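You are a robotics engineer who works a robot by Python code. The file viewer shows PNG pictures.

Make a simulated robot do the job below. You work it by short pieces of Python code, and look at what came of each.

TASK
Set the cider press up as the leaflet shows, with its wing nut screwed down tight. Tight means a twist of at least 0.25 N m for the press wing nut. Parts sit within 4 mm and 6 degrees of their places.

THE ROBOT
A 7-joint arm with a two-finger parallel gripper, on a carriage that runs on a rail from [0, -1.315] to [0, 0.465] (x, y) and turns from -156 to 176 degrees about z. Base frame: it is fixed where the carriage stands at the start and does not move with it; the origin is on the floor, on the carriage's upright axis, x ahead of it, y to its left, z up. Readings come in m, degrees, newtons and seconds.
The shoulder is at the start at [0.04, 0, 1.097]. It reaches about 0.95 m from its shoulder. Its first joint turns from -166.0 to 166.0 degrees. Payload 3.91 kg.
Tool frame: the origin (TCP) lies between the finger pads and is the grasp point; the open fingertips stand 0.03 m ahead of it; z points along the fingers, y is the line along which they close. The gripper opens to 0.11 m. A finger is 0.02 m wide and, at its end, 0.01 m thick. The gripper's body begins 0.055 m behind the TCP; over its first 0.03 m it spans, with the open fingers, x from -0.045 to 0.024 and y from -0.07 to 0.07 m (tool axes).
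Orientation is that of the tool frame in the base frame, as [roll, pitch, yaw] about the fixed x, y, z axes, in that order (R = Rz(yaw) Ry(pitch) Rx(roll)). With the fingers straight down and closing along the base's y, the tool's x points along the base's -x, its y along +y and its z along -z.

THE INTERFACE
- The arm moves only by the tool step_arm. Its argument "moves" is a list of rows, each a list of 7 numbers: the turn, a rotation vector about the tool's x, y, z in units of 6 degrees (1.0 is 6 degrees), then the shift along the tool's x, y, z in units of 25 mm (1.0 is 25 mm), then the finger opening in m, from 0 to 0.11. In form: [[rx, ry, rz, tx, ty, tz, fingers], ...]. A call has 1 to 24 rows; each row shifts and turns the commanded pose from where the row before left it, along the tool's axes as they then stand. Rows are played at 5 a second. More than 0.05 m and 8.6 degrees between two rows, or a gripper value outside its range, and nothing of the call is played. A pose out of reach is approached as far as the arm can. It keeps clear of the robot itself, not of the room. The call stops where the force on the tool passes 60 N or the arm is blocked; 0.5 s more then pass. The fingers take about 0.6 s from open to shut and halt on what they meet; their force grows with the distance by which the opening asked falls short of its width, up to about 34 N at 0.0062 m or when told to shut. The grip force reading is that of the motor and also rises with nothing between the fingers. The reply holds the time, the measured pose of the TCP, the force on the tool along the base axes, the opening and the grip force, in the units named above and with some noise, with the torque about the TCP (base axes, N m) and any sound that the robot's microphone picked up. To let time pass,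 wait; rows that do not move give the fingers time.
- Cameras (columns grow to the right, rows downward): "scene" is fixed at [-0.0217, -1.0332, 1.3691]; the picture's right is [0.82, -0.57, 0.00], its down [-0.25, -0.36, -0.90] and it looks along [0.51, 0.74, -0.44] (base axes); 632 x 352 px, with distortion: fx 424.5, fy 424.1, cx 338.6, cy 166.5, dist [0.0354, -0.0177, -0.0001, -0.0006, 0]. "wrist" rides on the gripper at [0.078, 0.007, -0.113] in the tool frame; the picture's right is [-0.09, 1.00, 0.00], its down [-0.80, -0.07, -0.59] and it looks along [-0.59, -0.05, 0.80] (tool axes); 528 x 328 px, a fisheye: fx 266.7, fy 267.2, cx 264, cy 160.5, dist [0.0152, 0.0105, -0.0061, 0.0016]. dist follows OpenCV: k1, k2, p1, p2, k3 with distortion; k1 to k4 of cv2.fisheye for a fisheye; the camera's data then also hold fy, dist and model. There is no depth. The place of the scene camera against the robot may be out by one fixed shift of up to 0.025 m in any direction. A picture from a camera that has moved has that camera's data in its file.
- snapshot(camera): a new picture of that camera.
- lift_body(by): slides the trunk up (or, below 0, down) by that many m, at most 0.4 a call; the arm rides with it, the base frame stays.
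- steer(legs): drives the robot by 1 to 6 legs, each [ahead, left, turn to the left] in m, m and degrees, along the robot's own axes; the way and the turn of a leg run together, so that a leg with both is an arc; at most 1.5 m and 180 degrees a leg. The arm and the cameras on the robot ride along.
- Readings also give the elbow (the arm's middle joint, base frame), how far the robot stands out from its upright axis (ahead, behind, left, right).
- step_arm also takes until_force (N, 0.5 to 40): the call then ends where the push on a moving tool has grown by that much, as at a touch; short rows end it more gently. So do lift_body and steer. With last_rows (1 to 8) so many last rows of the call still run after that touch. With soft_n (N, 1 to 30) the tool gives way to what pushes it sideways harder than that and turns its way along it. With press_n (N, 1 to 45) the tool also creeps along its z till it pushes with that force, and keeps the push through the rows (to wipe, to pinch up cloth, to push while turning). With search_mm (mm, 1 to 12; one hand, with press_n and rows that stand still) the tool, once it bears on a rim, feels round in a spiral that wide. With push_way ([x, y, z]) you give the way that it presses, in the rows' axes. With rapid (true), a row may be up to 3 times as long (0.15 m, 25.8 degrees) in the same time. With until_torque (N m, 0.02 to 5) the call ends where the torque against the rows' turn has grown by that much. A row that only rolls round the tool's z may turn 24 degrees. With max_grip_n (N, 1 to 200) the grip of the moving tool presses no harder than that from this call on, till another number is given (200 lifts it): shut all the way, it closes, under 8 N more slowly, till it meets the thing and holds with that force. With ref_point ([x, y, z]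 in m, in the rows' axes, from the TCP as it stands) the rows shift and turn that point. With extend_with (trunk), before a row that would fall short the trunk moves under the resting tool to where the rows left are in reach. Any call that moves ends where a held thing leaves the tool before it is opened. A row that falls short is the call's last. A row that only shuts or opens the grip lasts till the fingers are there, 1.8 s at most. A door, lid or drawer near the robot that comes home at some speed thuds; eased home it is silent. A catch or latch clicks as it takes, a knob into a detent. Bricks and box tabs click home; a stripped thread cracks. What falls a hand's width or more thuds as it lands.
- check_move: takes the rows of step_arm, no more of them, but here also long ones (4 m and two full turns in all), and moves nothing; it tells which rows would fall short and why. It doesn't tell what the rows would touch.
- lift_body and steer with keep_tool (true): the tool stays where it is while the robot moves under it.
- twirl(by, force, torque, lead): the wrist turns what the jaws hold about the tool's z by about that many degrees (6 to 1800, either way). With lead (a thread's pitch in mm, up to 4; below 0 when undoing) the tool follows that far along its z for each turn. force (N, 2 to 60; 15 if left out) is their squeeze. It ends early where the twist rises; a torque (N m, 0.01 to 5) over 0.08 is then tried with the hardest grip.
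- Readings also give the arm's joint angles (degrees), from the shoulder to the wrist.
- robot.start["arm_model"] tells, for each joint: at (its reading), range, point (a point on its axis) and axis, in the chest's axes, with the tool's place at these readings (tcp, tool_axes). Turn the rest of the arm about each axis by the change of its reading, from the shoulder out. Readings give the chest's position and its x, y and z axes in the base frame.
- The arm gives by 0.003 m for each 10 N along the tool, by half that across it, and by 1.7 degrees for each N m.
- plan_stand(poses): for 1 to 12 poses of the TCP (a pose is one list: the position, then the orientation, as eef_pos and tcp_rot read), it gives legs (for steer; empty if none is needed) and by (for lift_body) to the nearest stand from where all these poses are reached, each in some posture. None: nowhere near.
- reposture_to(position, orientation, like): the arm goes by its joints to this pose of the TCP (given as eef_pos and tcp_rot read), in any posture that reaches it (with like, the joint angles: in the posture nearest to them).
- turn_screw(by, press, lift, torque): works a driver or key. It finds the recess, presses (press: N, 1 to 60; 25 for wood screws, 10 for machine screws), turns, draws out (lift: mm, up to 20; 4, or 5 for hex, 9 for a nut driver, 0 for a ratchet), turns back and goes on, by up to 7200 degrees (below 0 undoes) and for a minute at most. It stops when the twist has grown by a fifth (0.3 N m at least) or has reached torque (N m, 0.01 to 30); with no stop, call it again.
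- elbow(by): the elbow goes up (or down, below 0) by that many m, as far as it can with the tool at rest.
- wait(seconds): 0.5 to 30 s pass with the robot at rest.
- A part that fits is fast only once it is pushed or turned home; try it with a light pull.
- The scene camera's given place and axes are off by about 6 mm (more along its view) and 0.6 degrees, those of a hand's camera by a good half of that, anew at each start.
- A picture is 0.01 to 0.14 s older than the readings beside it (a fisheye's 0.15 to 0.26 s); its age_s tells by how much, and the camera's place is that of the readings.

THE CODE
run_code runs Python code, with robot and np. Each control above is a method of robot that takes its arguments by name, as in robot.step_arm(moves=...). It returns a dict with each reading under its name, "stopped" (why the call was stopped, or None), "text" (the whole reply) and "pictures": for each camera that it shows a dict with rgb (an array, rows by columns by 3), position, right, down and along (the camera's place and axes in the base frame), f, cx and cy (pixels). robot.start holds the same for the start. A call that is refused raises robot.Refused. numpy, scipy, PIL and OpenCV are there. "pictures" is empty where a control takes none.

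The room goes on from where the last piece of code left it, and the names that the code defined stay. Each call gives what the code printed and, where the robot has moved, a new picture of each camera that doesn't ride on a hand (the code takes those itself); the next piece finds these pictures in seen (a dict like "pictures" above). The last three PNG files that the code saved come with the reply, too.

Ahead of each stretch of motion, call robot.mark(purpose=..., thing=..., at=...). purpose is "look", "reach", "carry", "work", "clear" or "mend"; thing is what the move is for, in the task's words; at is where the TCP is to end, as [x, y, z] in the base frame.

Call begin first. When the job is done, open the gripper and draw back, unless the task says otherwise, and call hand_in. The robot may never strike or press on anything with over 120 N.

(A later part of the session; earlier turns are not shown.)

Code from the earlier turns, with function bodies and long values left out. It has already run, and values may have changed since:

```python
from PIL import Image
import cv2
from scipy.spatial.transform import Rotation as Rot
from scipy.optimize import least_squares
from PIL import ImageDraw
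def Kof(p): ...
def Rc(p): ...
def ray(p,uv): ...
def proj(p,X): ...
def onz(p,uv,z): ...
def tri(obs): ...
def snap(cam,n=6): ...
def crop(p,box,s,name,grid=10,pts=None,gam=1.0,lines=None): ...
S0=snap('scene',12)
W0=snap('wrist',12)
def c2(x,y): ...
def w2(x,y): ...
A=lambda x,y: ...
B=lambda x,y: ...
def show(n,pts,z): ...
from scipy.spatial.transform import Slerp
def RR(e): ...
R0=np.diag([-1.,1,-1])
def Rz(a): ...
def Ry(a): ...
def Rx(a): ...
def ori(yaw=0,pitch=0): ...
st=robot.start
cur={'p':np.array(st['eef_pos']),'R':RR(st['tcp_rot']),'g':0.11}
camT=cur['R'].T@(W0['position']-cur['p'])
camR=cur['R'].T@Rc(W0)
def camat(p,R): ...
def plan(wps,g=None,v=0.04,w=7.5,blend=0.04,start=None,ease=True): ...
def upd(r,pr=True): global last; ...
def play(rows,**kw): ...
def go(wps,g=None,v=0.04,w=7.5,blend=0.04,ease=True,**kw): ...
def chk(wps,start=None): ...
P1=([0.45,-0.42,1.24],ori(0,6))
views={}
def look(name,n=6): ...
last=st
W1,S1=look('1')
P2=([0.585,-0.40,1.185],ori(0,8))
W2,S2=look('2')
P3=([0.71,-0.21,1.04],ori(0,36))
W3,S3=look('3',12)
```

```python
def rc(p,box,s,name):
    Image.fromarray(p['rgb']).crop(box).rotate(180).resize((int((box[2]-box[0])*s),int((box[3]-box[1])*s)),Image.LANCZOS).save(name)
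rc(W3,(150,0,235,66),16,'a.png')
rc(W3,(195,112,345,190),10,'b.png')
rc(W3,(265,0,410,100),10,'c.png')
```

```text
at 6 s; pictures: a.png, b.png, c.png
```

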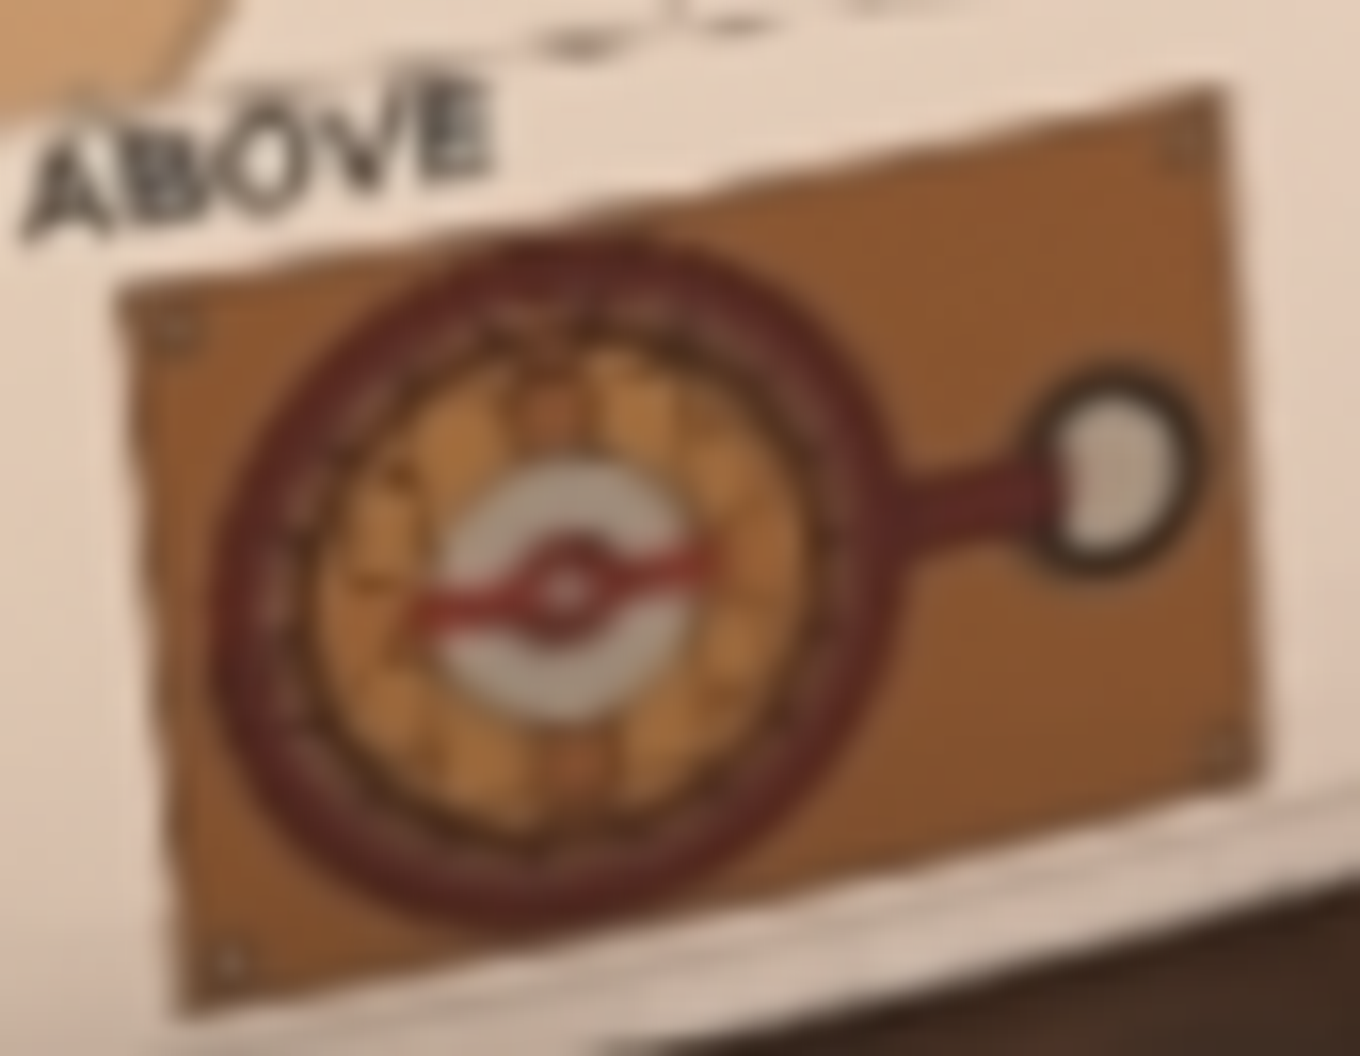

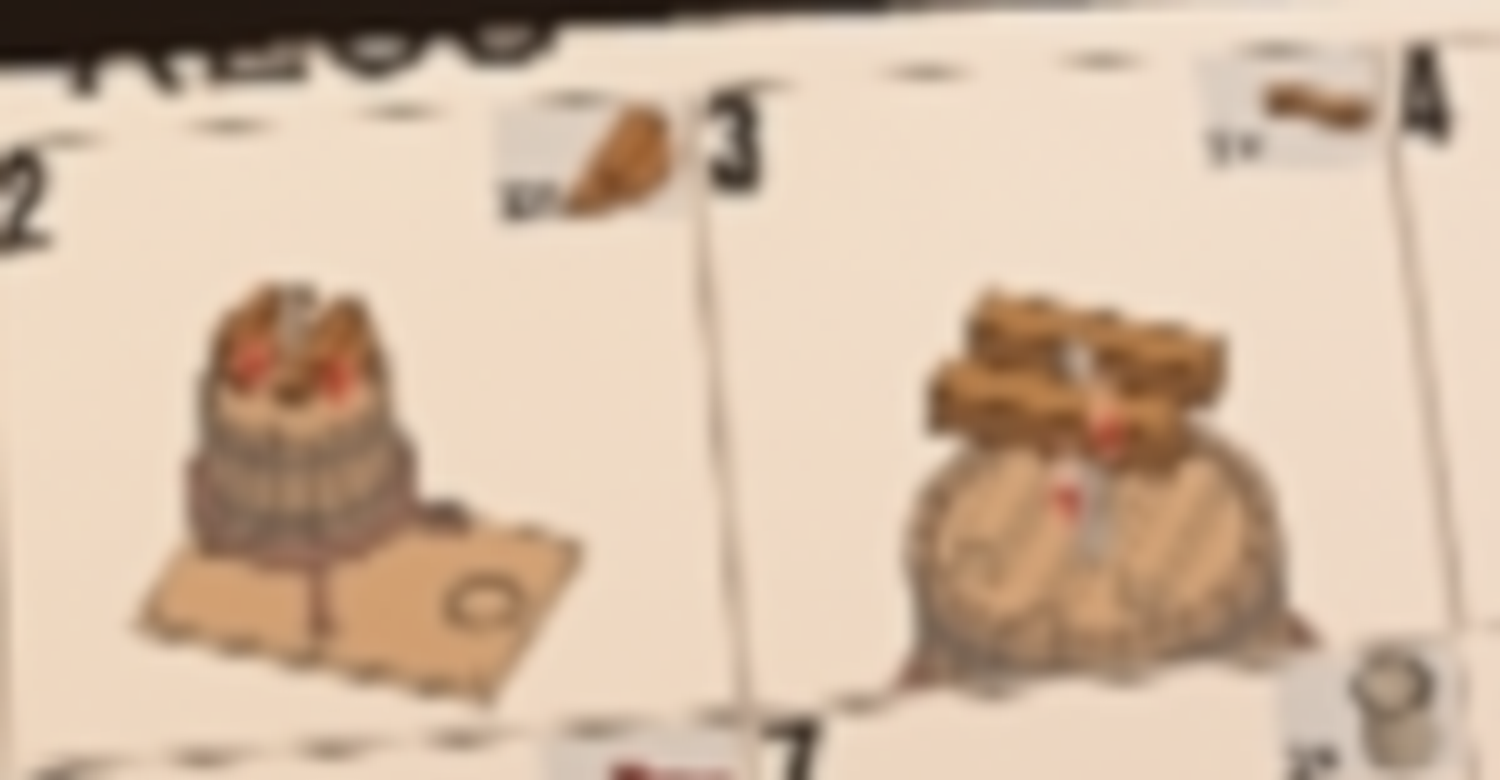

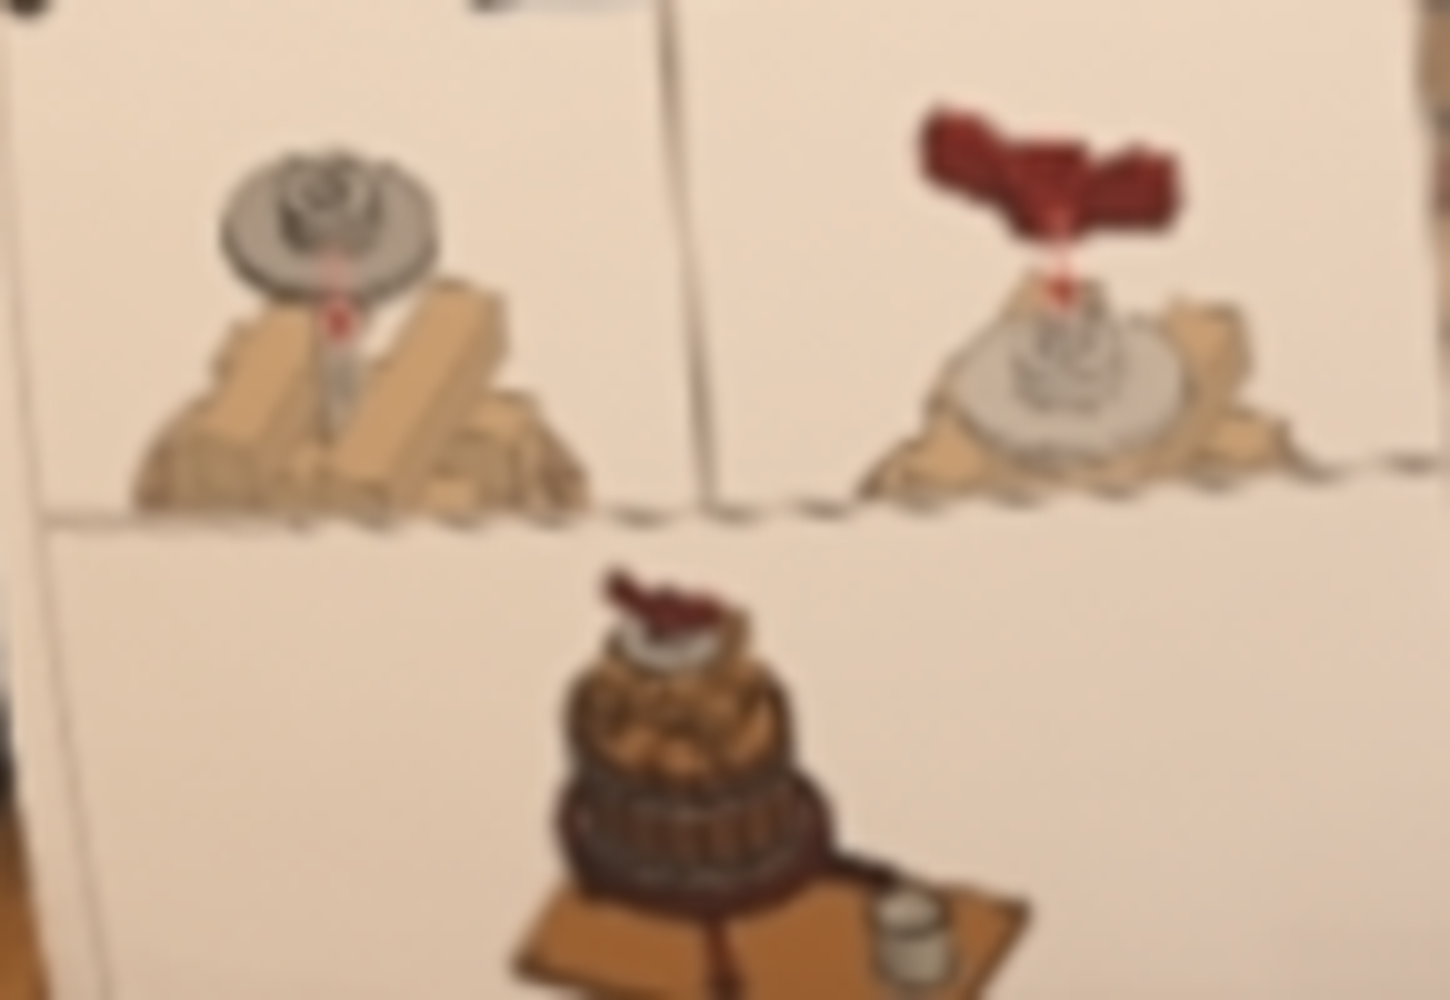

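```python
crop(W1,(130,0,300,185),7,'a.png')
crop(W1,(270,0,440,150),8,'b.png')
crop(S0,(335,200,555,325),7,'c.png')
```

```text
at 6 s; pictures: a.png, b.png, c.png
```

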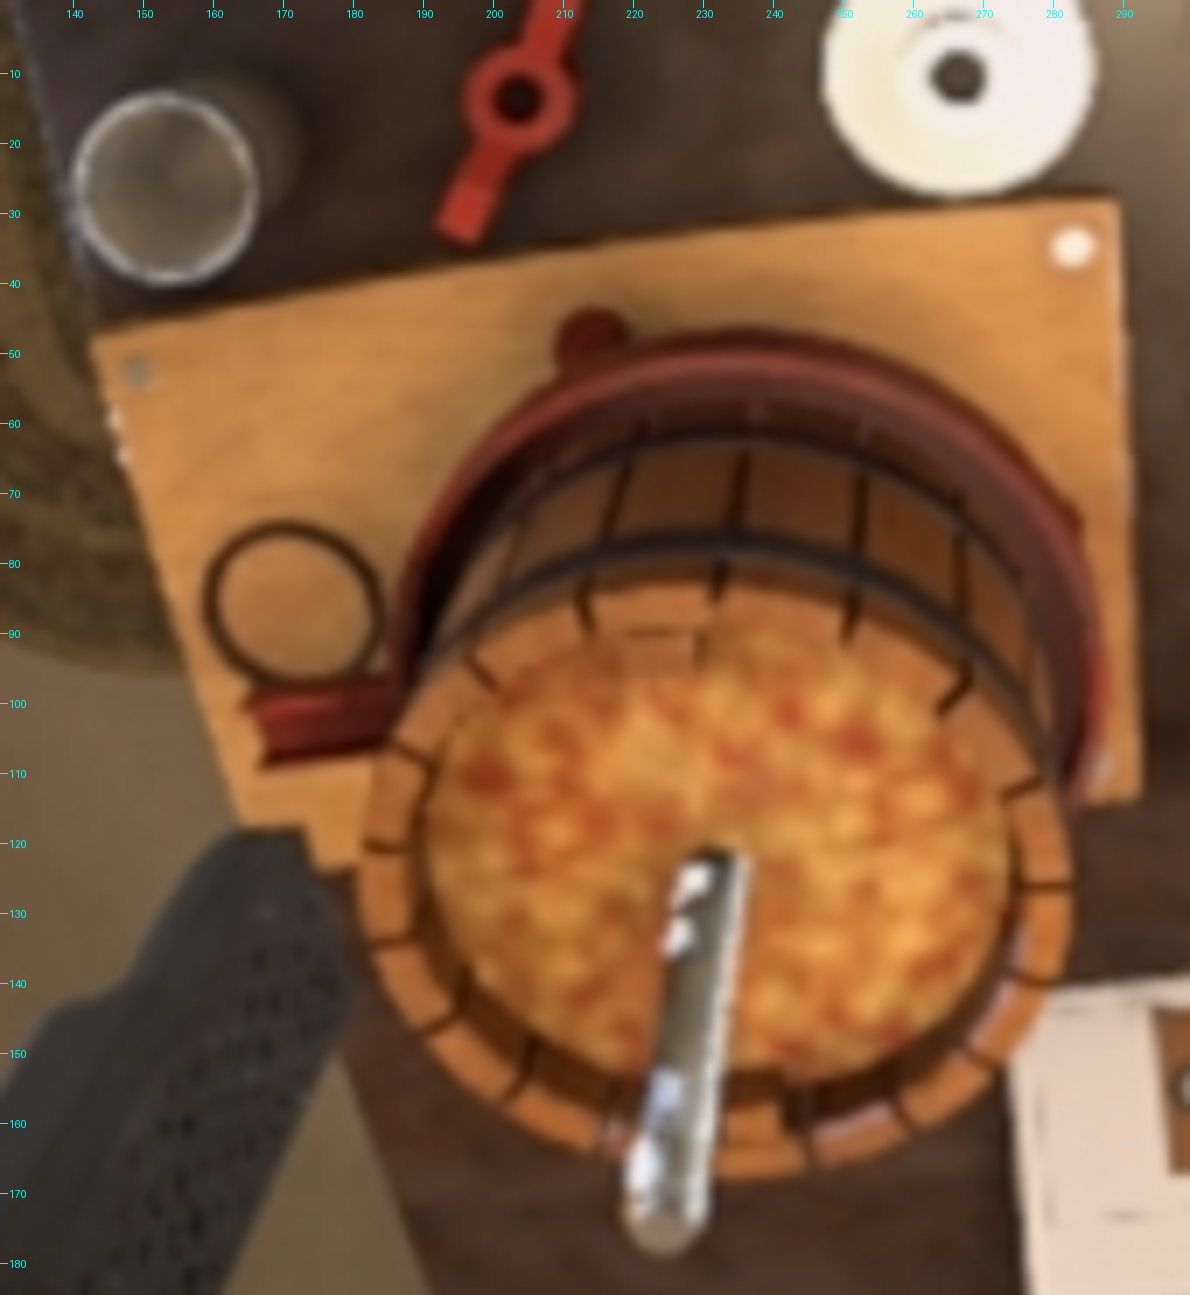

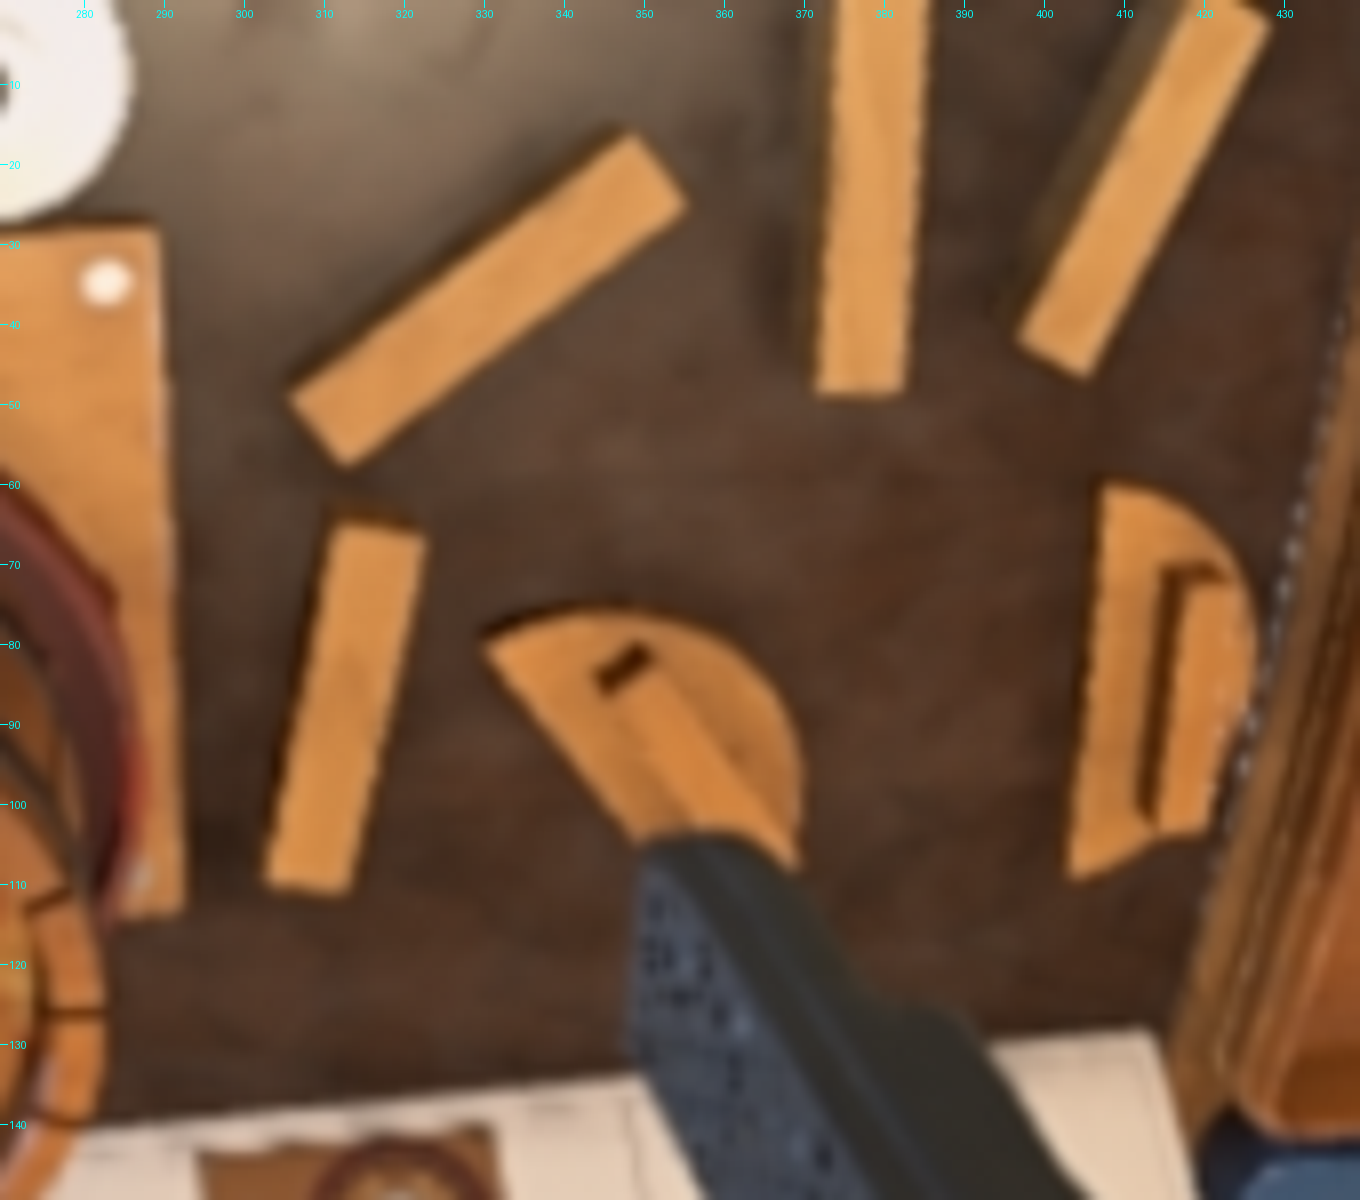

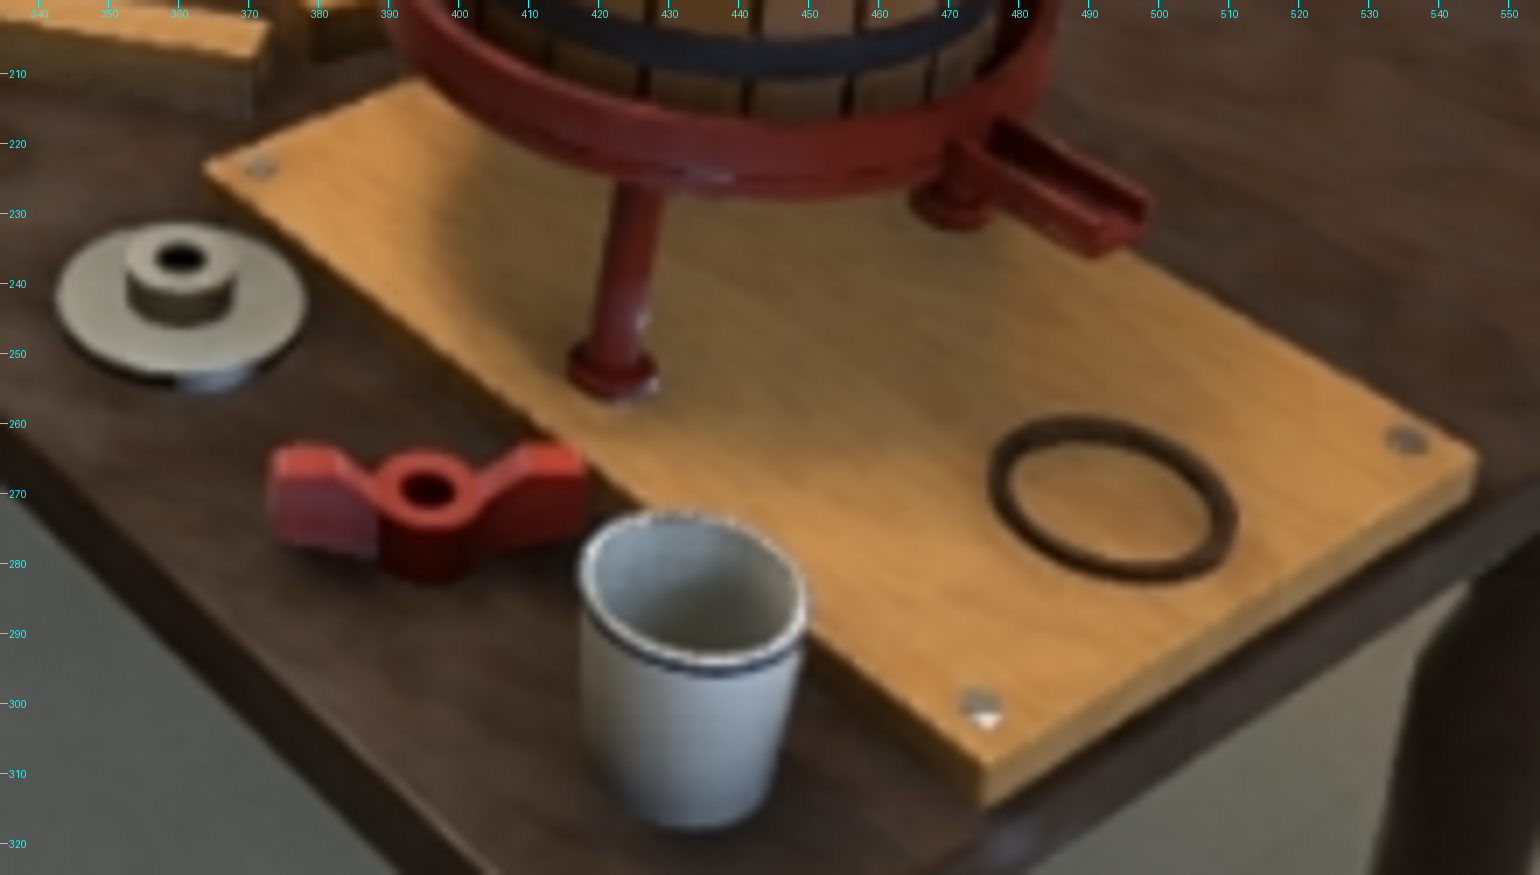

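```python
crop(W2,(115,0,290,130),8,'a.png')
crop(W2,(270,0,450,110),8,'b.png')
crop(S0,(390,90,495,190),12,'c.png')
```

```text
at 6 s; pictures: a.png, b.png, c.png
```

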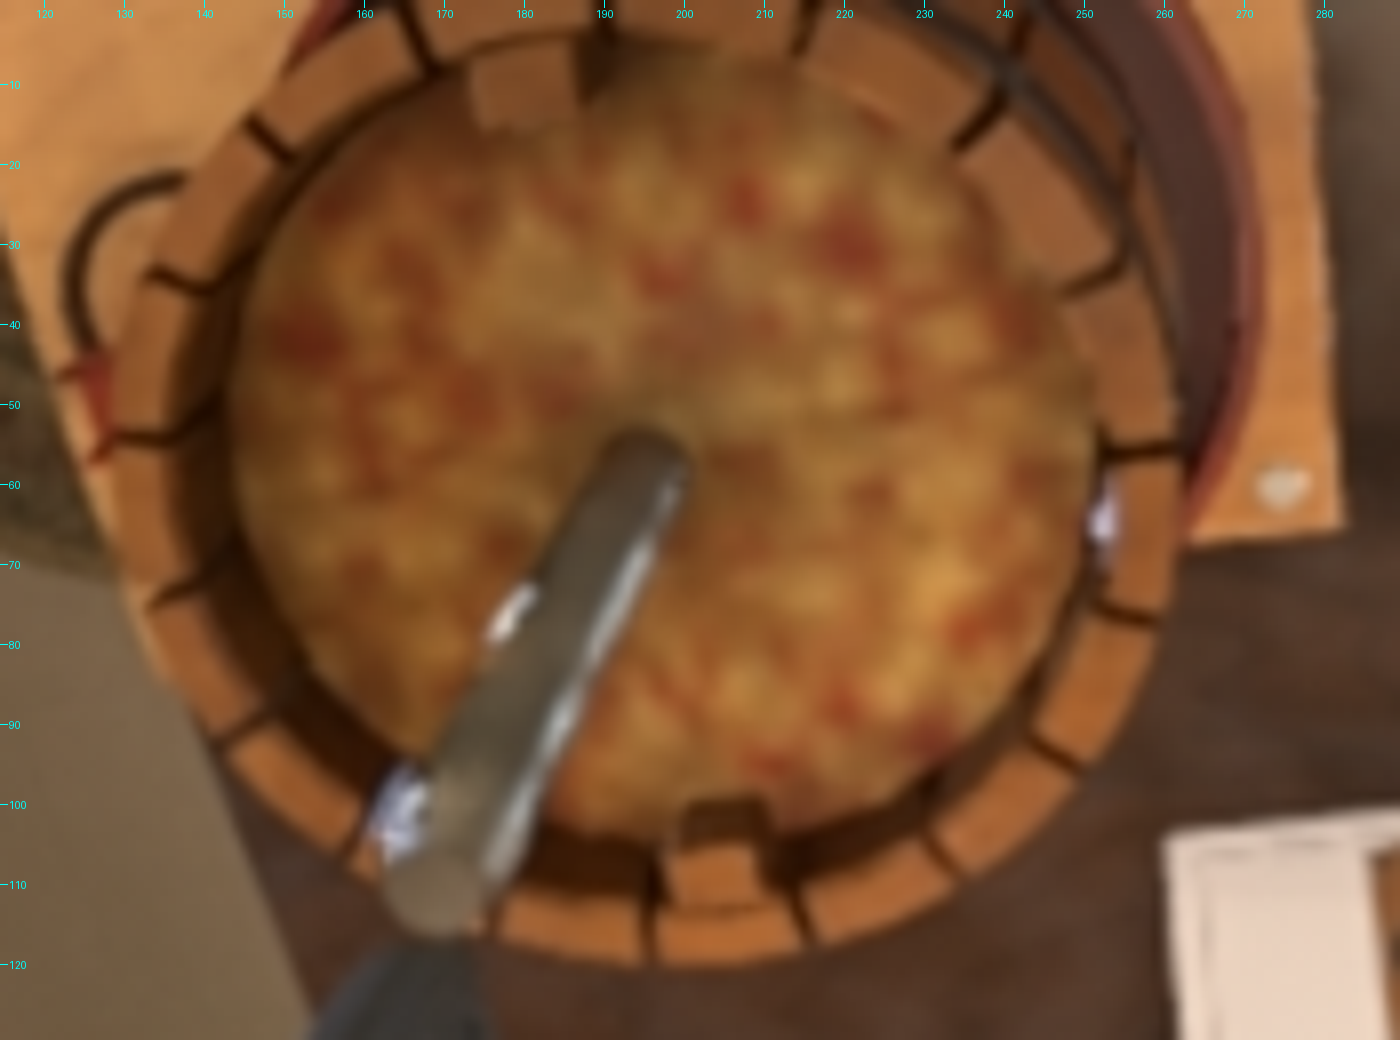

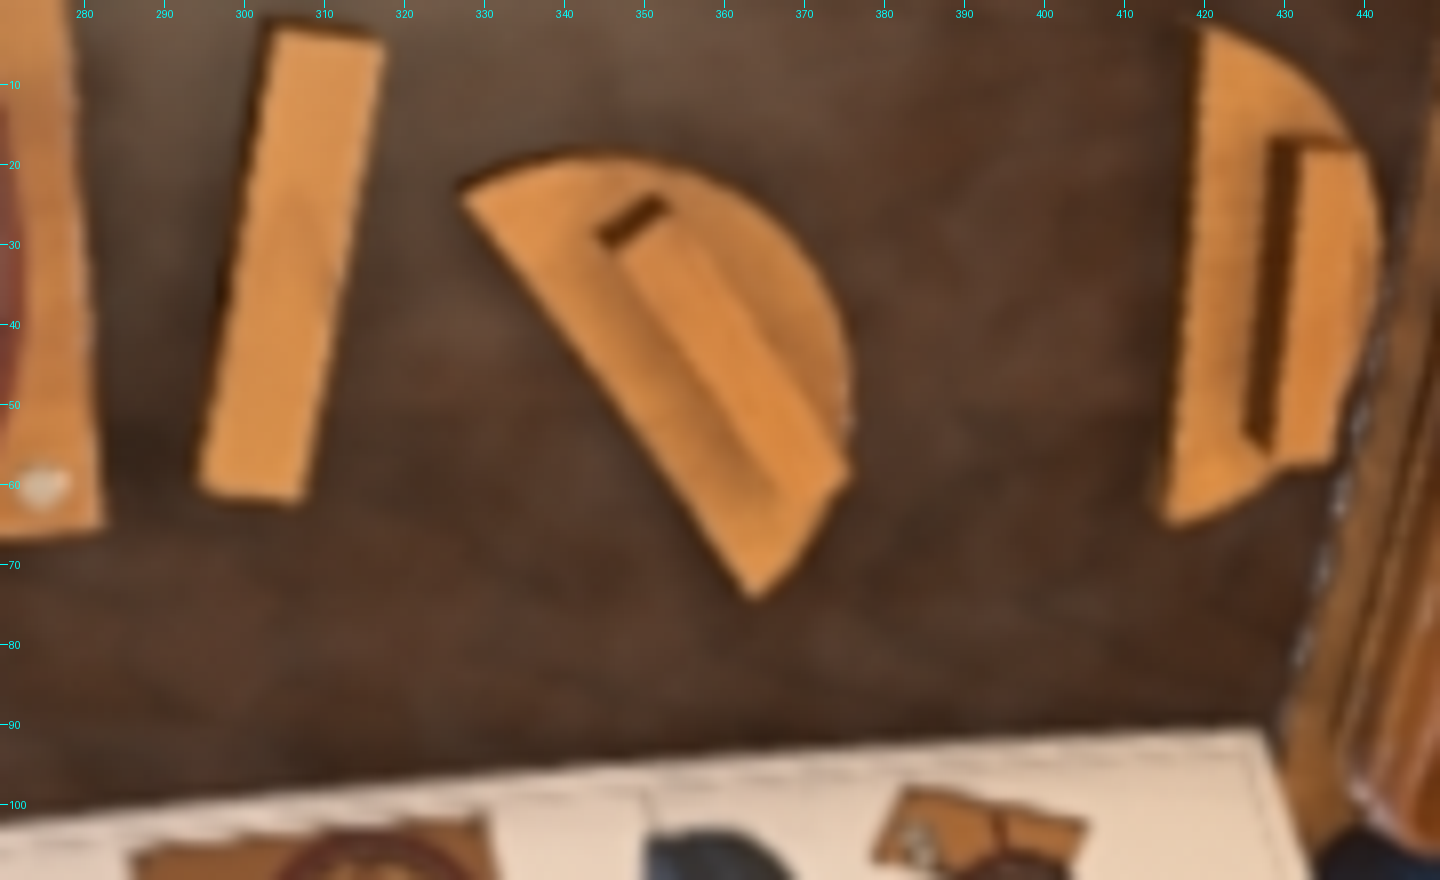

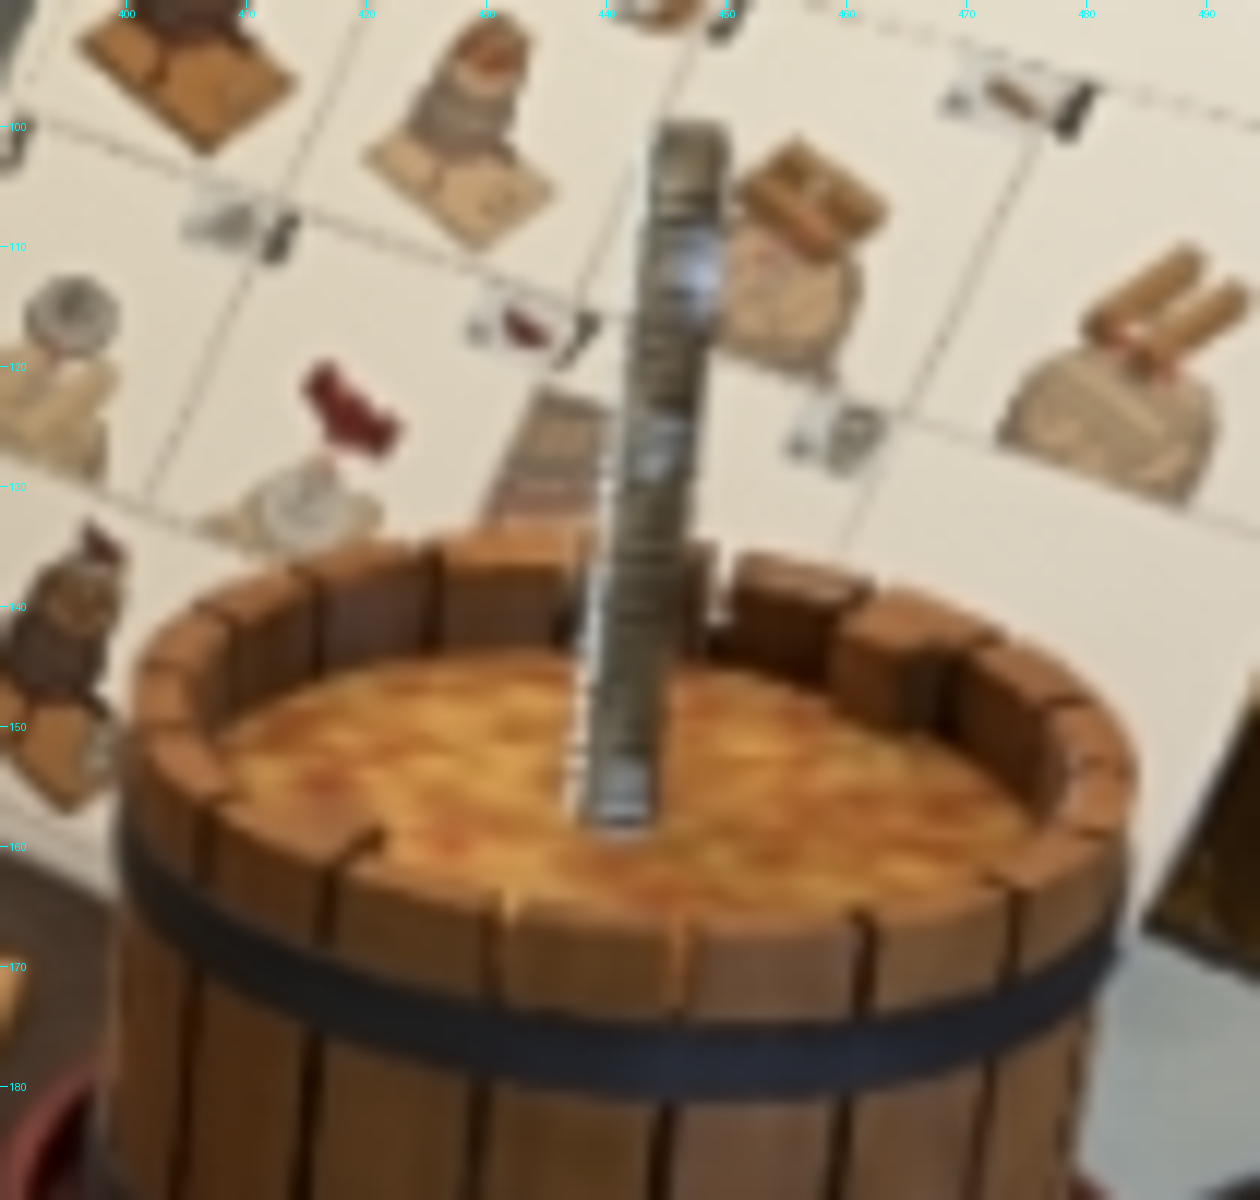

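```python
def CC(x0,y0,s): return lambda x,y:(x0+x/s-.5,y0+y/s-.5)
obs=[]
def add(view,f,d,sig=0.4):
    for k,v in d.items(): obs.append((view,k,np.array(f(*v)),sig))
add('S',B,dict(b1a=(107,386),b1b=(478,343),b1c=(490,383),b1d=(115,425),b2a=(270,527),b2b=(601,408),b2c=(642,443),b2d=(316,562),b3a=(577,548),b3b=(977,615),b3c=(955,660),b3d=(552,598),b4a=(990,555),b4d=(1030,600),
  h1a=(535,208),h1b=(728,138),h1c=(762,155),h1d=(566,228),h1e=(540,326),h1f=(860,204),h2b=(1013,281),h2c=(1070,287),h2d=(1006,412),h2a=(946,403),h2f=(1145,316),h2e=(1055,523)))
add('S',CC(335,200,7),dict(wh=(181,259),nut=(427,490),s1=(260,168),s2=(980,706),s3=(1406,440),c1=(201,167),c2=(985,765),c3=(1481,455),ring=(1113,499),cup=(693,587)))
add('S',A,dict(LBL=(60,752),LTL=(350,80),LTR=(1278,320)))
add('S',CC(390,90,12),{'top':(692,133),'g10':(868,595),'g350':(985,640),'g330':(1075,705),'g310':(1105,770),'g290':(1090,835),'g270':(1000,882),'g250':(860,912),'g230':(680,918),'g210':(505,905),'g190':(340,865),'g170':(215,803),'g150':(160,730),'g130':(160,663),'g110':(210,612),'g90':(305,575),'g70':(428,555),'g30':(725,560),'m1':(437,843),'m2':(322,778)},0.5)
add('0',CC(160,105,5),dict(wh=(577,245),nut=(334,247),s1=(638,322),s2=(114,354),c1=(663,297),cup=(142,302),b3a=(919,284),b3b=(753,399),b3c=(723,372),b3d=(896,254),b2c=(980,352),b2b=(1026,351),b1a=(1225,168)))
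add('1',CC(130,0,7),{'wh':(958,77),'nut':(519,99),'s1':(1073,247),'s2':(138,373),'s4':(1098,768),'c1':(1119,200),'c2':(90,341),'c4':(1143,798),'ring':(294,607),'cup':(166,188),'top':(664,1226),
 'g10':(808,1155),'g30':(905,1115),'g50':(975,1057),'g70':(1030,980),'g90':(1047,886),'g110':(1020,790),'g130':(955,700),'g150':(848,622),'g170':(715,600),'g190':(588,620),'g210':(483,675),'g230':(410,755),'g250':(385,848),'g270':(393,942),'g290':(440,1022),'g310':(515,1090),'m1':(790,712),'m2':(858,742),'m3':(490,775),'m4':(890,1037)})
add('1',CC(270,0,8),dict(b3a=(689,205),b3b=(346,468),b3c=(288,400),b3d=(632,131),b2c=(815,394),b2b=(904,394),b1c=(1015,342),b1b=(1087,380),b1a=(1272,22),b4a=(428,537),b4d=(335,521),b4c=(264,886),b4b=(348,895),h2e=(483,650),h1e=(1105,484),h1f=(1068,884),h1d=(1184,587),h1c=(1158,832),h1b=(1205,832),h2d=(612,697),h2a=(657,664),LBL=(1150,1027)))
add('2',CC(115,0,8),{'s4':(1282,487),'c4':(1346,526),'top':(437,890),'g10':(800,920),'g30':(940,860),'g50':(1055,755),'g70':(1128,612),'g90':(1145,452),'g110':(1095,280),'g130':(978,128),'g150':(805,28),'g190':(415,35),'g210':(265,138),'g230':(168,280),'g250':(135,438),'g270':(172,597),'g290':(240,735),'g310':(360,840),'g330':(497,915),'g350':(648,942),'m1':(745,203),'m2':(848,248),'m3':(310,340),'m4':(928,740)})
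add('2',CC(270,0,8),dict(b4a=(387,42),b4d=(275,28),b4c=(198,492),b4b=(303,504),h2e=(460,200),h2f=(755,602),h2d=(614,253),h2a=(671,213),h2b=(853,471),h1e=(1204,22),h1f=(1165,529),h1d=(1302,151),h1c=(1274,464),h1b=(1332,463),LBL=(1263,730)))
VW={'0':W0,'1':W1,'2':W2}
def adj(p,dt,dr,local=True):
    q=dict(p); M=Rc(p); U,_,Vt=np.linalg.svd(M); M=U@Vt
    q['position']=np.array(p['position'])+M@dt; M=M@Rot.from_rotvec(dr).as_matrix(); q['right'],q['down'],q['along']=M.T; return q
def BA(verbose=True):
    global cal,PT,CAM,bask
    names=sorted({o[1] for o in obs if o[1][0]!='g'}); names=[n for n in names if sum(o[1]==n for o in obs)>1]
    vs=list(VW); raw=dict(VW,S=S0)
    X0=np.array([tri([(raw[o[0]],o[2]) for o in obs if o[1]==n])[0] for n in names])
    x0=np.r_[np.zeros(12+6*len(vs)),[0.61,-0.48,1.0,0.085,0],X0.ravel()]; nb=12+6*len(vs)
    by={v:[o for o in obs if o[0]==v and (o[1] in names or o[1][0]=='g')] for v in raw}
    def un(x):
        C={'S':adj(S0,x[:3],x[3:6])}
        for i,v in enumerate(vs): e=x[12+6*i:18+6*i]; C[v]=adj(VW[v],x[6:9]+e[:3],x[9:12]+e[3:])
        b=x[nb:nb+5]; P=dict(zip(names,x[nb+5:].reshape(-1,3)))
        for a in range(10,360,20): t=np.radians(a)+b[4]; P['g%d'%a]=b[:3]+b[3]*np.array([np.cos(t),np.sin(t),0])
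        return C,P,b
    groups=[[n for n in names if n[0]=='b'],[n for n in names if n[0]=='s' and n[1] in '1234'],[n for n in names if n[0]=='c' and n[1] in '1234'],[n for n in names if n[0]=='h' and n[2] in 'ef'],[n for n in names if n[0]=='h' and n[2] in 'abcd']]
    def res(x):
        C,P,b=un(x); r=[]
        for v,O in by.items():
            if O: r.append(((proj(C[v],[P[o[1]] for o in O])-np.array([o[2] for o in O]))/np.array([o[3] for o in O])[:,None]).ravel())
        r+= [x[:3]/.015,x[3:6]/.008,x[6:9]/.003,x[9:12]/.005]
        for i in range(len(vs)): e=x[12+6*i:18+6*i]; r+=[e[:3]/.0006,e[3:]/.0015]
        for G in groups: z=np.array([P[n][2] for n in G]); r.append((z-z.mean())/.0003)
        return np.concatenate(r)
    s=least_squares(res,x0,loss='soft_l1',x_scale=0.001); CAM,PT,bask=un(s.x); cal=s.x[:12]
    sd=np.sqrt(np.diag(np.linalg.inv(s.jac.T@s.jac)))
    print('rms',np.sqrt(np.mean(s.fun**2)),'\nscene',cal[:6],'\nwrist',cal[6:],'sd',sd[6:12],'\nbasket',bask,np.degrees(bask[4]),sd[nb:nb+5]); print(s.x[12:nb].reshape(-1,6))
    for v,O in by.items():
        print(v,[(o[1],(proj(CAM[v],PT[o[1]])-o[2]).round(1).tolist()) for o in O if np.linalg.norm(proj(CAM[v],PT[o[1]])-o[2])>0.7])
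    if verbose:
        for n in names: print(n,PT[n])
BA()
```

```text
rms 1.004812556040905 
scene [-0.0005  0.0245 -0.0008 -0.0022 -0.0036  0.0019] 
wrist [ 0.0003  0.0008  0.0001  0.0045  0.0065 -0.0025] sd [0.003  0.0031 0.0029 0.0028 0.003  0.0029] 
basket [ 0.6156 -0.4868  0.9798  0.0813 -0.0001] -0.003935534868289484 [0.0034 0.0033 0.0038 0.0004 0.0036]
[[ 0.0001 -0.      0.0002  0.0002  0.0002 -0.0008]
 [ 0.0003 -0.0002 -0.0003 -0.0008  0.0003  0.0006]
 [-0.0004  0.0003  0.0001  0.001  -0.0001 -0.    ]]
0 []
1 [('g10', [0.4, -0.6]), ('g50', [1.3, 0.2]), ('g150', [-0.5, 1.7]), ('g170', [0.3, 0.9]), ('g250', [-0.7, -0.3]), ('g290', [-0.5, 0.6]), ('g310', [-0.6, 0.5])]
2 [('g30', [0.7, -0.0]), ('g130', [-0.6, 0.6]), ('g270', [-1.1, -0.3])]
S [('g290', [-0.8, -0.3]), ('g190', [0.7, -0.5]), ('g170', [1.3, -0.2]), ('g150', [0.6, 0.4]), ('m1', [-7.0, 0.0])]
LBL [0.8074 0.0071 0.7533]
b1a [ 0.4353 -0.0445  0.7766]
b1b [ 0.5484 -0.0899  0.7766]
b1c [ 0.5374 -0.1158  0.7766]
b2b [ 0.5561 -0.1496  0.7766]
b2c [ 0.5552 -0.1777  0.7766]
b3a [ 0.5012 -0.2204  0.7766]
b3b [ 0.5768 -0.3153  0.7766]
b3c [ 0.5555 -0.332   0.7766]
b3d [ 0.4802 -0.2373  0.7766]
b4a [ 0.599  -0.2921  0.7766]
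b4b [ 0.7194 -0.3133  0.7766]
b4c [ 0.7143 -0.3402  0.7766]
b4d [ 0.5938 -0.3186  0.7766]
c1 [ 0.5068 -0.3648  0.7666]
c2 [ 0.5068 -0.7013  0.7666]
c4 [ 0.7274 -0.3638  0.7666]
cup [ 0.4543 -0.6426  0.8097]
h1b [ 0.701  -0.0159  0.7846]
h1c [ 0.7019 -0.0354  0.7846]
h1d [ 0.6116 -0.047   0.7846]
h1e [ 0.5849 -0.0706  0.7642]
h1f [ 0.7335 -0.0536  0.7641]
h2a [ 0.6389 -0.2225  0.7846]
h2b [ 0.7095 -0.1668  0.7847]
h2d [ 0.6499 -0.2367  0.7846]
h2e [ 0.6422 -0.2713  0.7641]
h2f [ 0.7581 -0.1814  0.7642]
m1 [ 0.5754 -0.4634  0.9572]
m2 [ 0.5831 -0.4477  0.962 ]
m3 [ 0.5842 -0.5387  0.9583]
m4 [ 0.6716 -0.4486  0.9636]
nut [ 0.4542 -0.5416  0.7717]
ring [ 0.617  -0.6553  0.7697]
s1 [ 0.5212 -0.3796  0.7683]
s2 [ 0.5211 -0.6874  0.7682]
s4 [ 0.7135 -0.3798  0.7683]
top [ 0.615  -0.487   1.0867]
wh [ 0.4633 -0.4108  0.7726]
at 6 s; pictures: none, as the robot has not moved
```

```python
def wc(p): return adj(p,cal[6:9],cal[9:12])
C3=wc(W3)
r3=lambda x,y:(235-x/16-.5,66-y/16-.5)
r3b=lambda x,y:(470-x/4-.5,210-y/4-.5)
w2a=CC(115,0,8); w2b=CC(270,0,8)
print('BR',tri([(C3,r3b(1388,760)),(CAM['2'],w2a(1165,835)),(CAM['1'],CC(130,0,7)(995,992))]))
print('board BR',tri([(C3,r3(1265,780)),(CAM['2'],w2b(130,855))]))
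print('board BL',tri([(C3,r3(180,1022)),(CAM['2'],w2b(490,815)),(CAM['1'],w2b(495,1125))]))
print('3',tri([(C3,r3b(794,137)),(CAM['S'],A(727,288))]))
print('2',tri([(C3,r3b(508,161)),(CAM['S'],A(520,232))]))
print('4',tri([(C3,r3b(1071,120)),(CAM['S'],A(955,355))]))
print('5',tri([(C3,r3b(250,426)),(CAM['S'],A(250,376))]))
print('6',tri([(C3,r3b(521,413)),(CAM['S'],A(427,438))]))
print('nut',tri([(C3,r3b(660,512)),(CAM['S'],A(474,555))]))
# homography through rays
cs=np.array([r3(118,290),r3(1224,85),r3(1265,780),r3(180,1022)])
d=ray(C3,cs)@Rc(C3); n=d[:,:2]/d[:,2:]
mm=np.array([[-122.5,-110],[214.5,-110],[214.5,110],[-122.5,110]])
H=cv2.getPerspectiveTransform(mm.astype(np.float32),n.astype(np.float32))
s=6; gx,gy=np.meshgrid(np.arange(-110,110,1/s),np.arange(-110,110,1/s))
h=np.c_[gx.ravel(),gy.ravel(),np.ones(gx.size)]@H.T; h/=h[:,2:]
uv=proj(C3,C3['position']+h@Rc(C3).T).astype(np.float32)
ims=[robot.snapshot(camera='wrist')['pictures']['wrist']['rgb'].astype(float) for i in range(60)]
W3f=np.mean(ims,0); print('noise',np.std(ims,0)[10:60,160:230].mean())
from scipy.ndimage import gaussian_filter, map_coordinates
def RL(im,sg,n):
    e=im.copy()+1
    for i in range(n): e*=gaussian_filter((im+1)/gaussian_filter(e,(sg,sg,0)),(sg,sg,0))
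    return e
W3d=RL(W3f,0.9,60)
def grid_save(o,name):
    im=Image.fromarray(np.clip(o*1.4,0,255).astype(np.uint8)); dr=ImageDraw.Draw(im)
    for k in range(-100,101,10):
        x=(k+110)*s; dr.line([(x,0),(x,12)],fill='cyan'); dr.text((x-6,13),str(k),fill='cyan'); dr.line([(0,x),(12,x)],fill='cyan'); dr.text((14,x-5),str(k),fill='cyan')
    im.save(name)
o=cv2.remap(W3d.astype(np.float32),uv[:,0].reshape(gx.shape),uv[:,1].reshape(gx.shape),cv2.INTER_CUBIC); grid_save(o,'a.png')
D3=dict(W3,rgb=np.clip(W3d,0,255).astype(np.uint8))
rc(D3,(205,115,265,170),20,'b.png'); rc(D3,(345,42,405,92),20,'c.png')
```

```text
BR (array([ 0.8219, -0.4222,  0.7592]), [[0.2, -0.8], [-1.0, -0.5], [0.7, 0.9]])
board BR (array([ 0.8248, -0.362 ,  0.7736]), [[0.4, 0.9], [-0.2, -0.7]])
board BL (array([ 0.8178, -0.2583,  0.7744]), [[0.4, 0.8], [-0.2, -0.7], [0.0, 0.1]])
3 (array([ 0.9454, -0.2104,  0.9863]), [[0.0, 0.1], [-0.0, 0.0]])
2 (array([ 0.9394, -0.109 ,  0.986 ]), [[0.0, 0.0], [-0.0, 0.0]])
4 (array([ 0.949 , -0.3121,  0.9858]), [[-0.0, -0.0], [0.0, -0.0]])
5 (array([ 0.8899, -0.0104,  0.9105]), [[-0.0, 0.3], [-0.1, 0.1]])
6 (array([ 0.8948, -0.1118,  0.9105]), [[-0.0, 0.2], [-0.0, 0.1]])
nut (array([ 0.8801, -0.157 ,  0.8782]), [[-0.0, 0.3], [-0.1, 0.1]])
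noise 4.761585073710565
at 6 s; pictures: a.png, b.png, c.png
```

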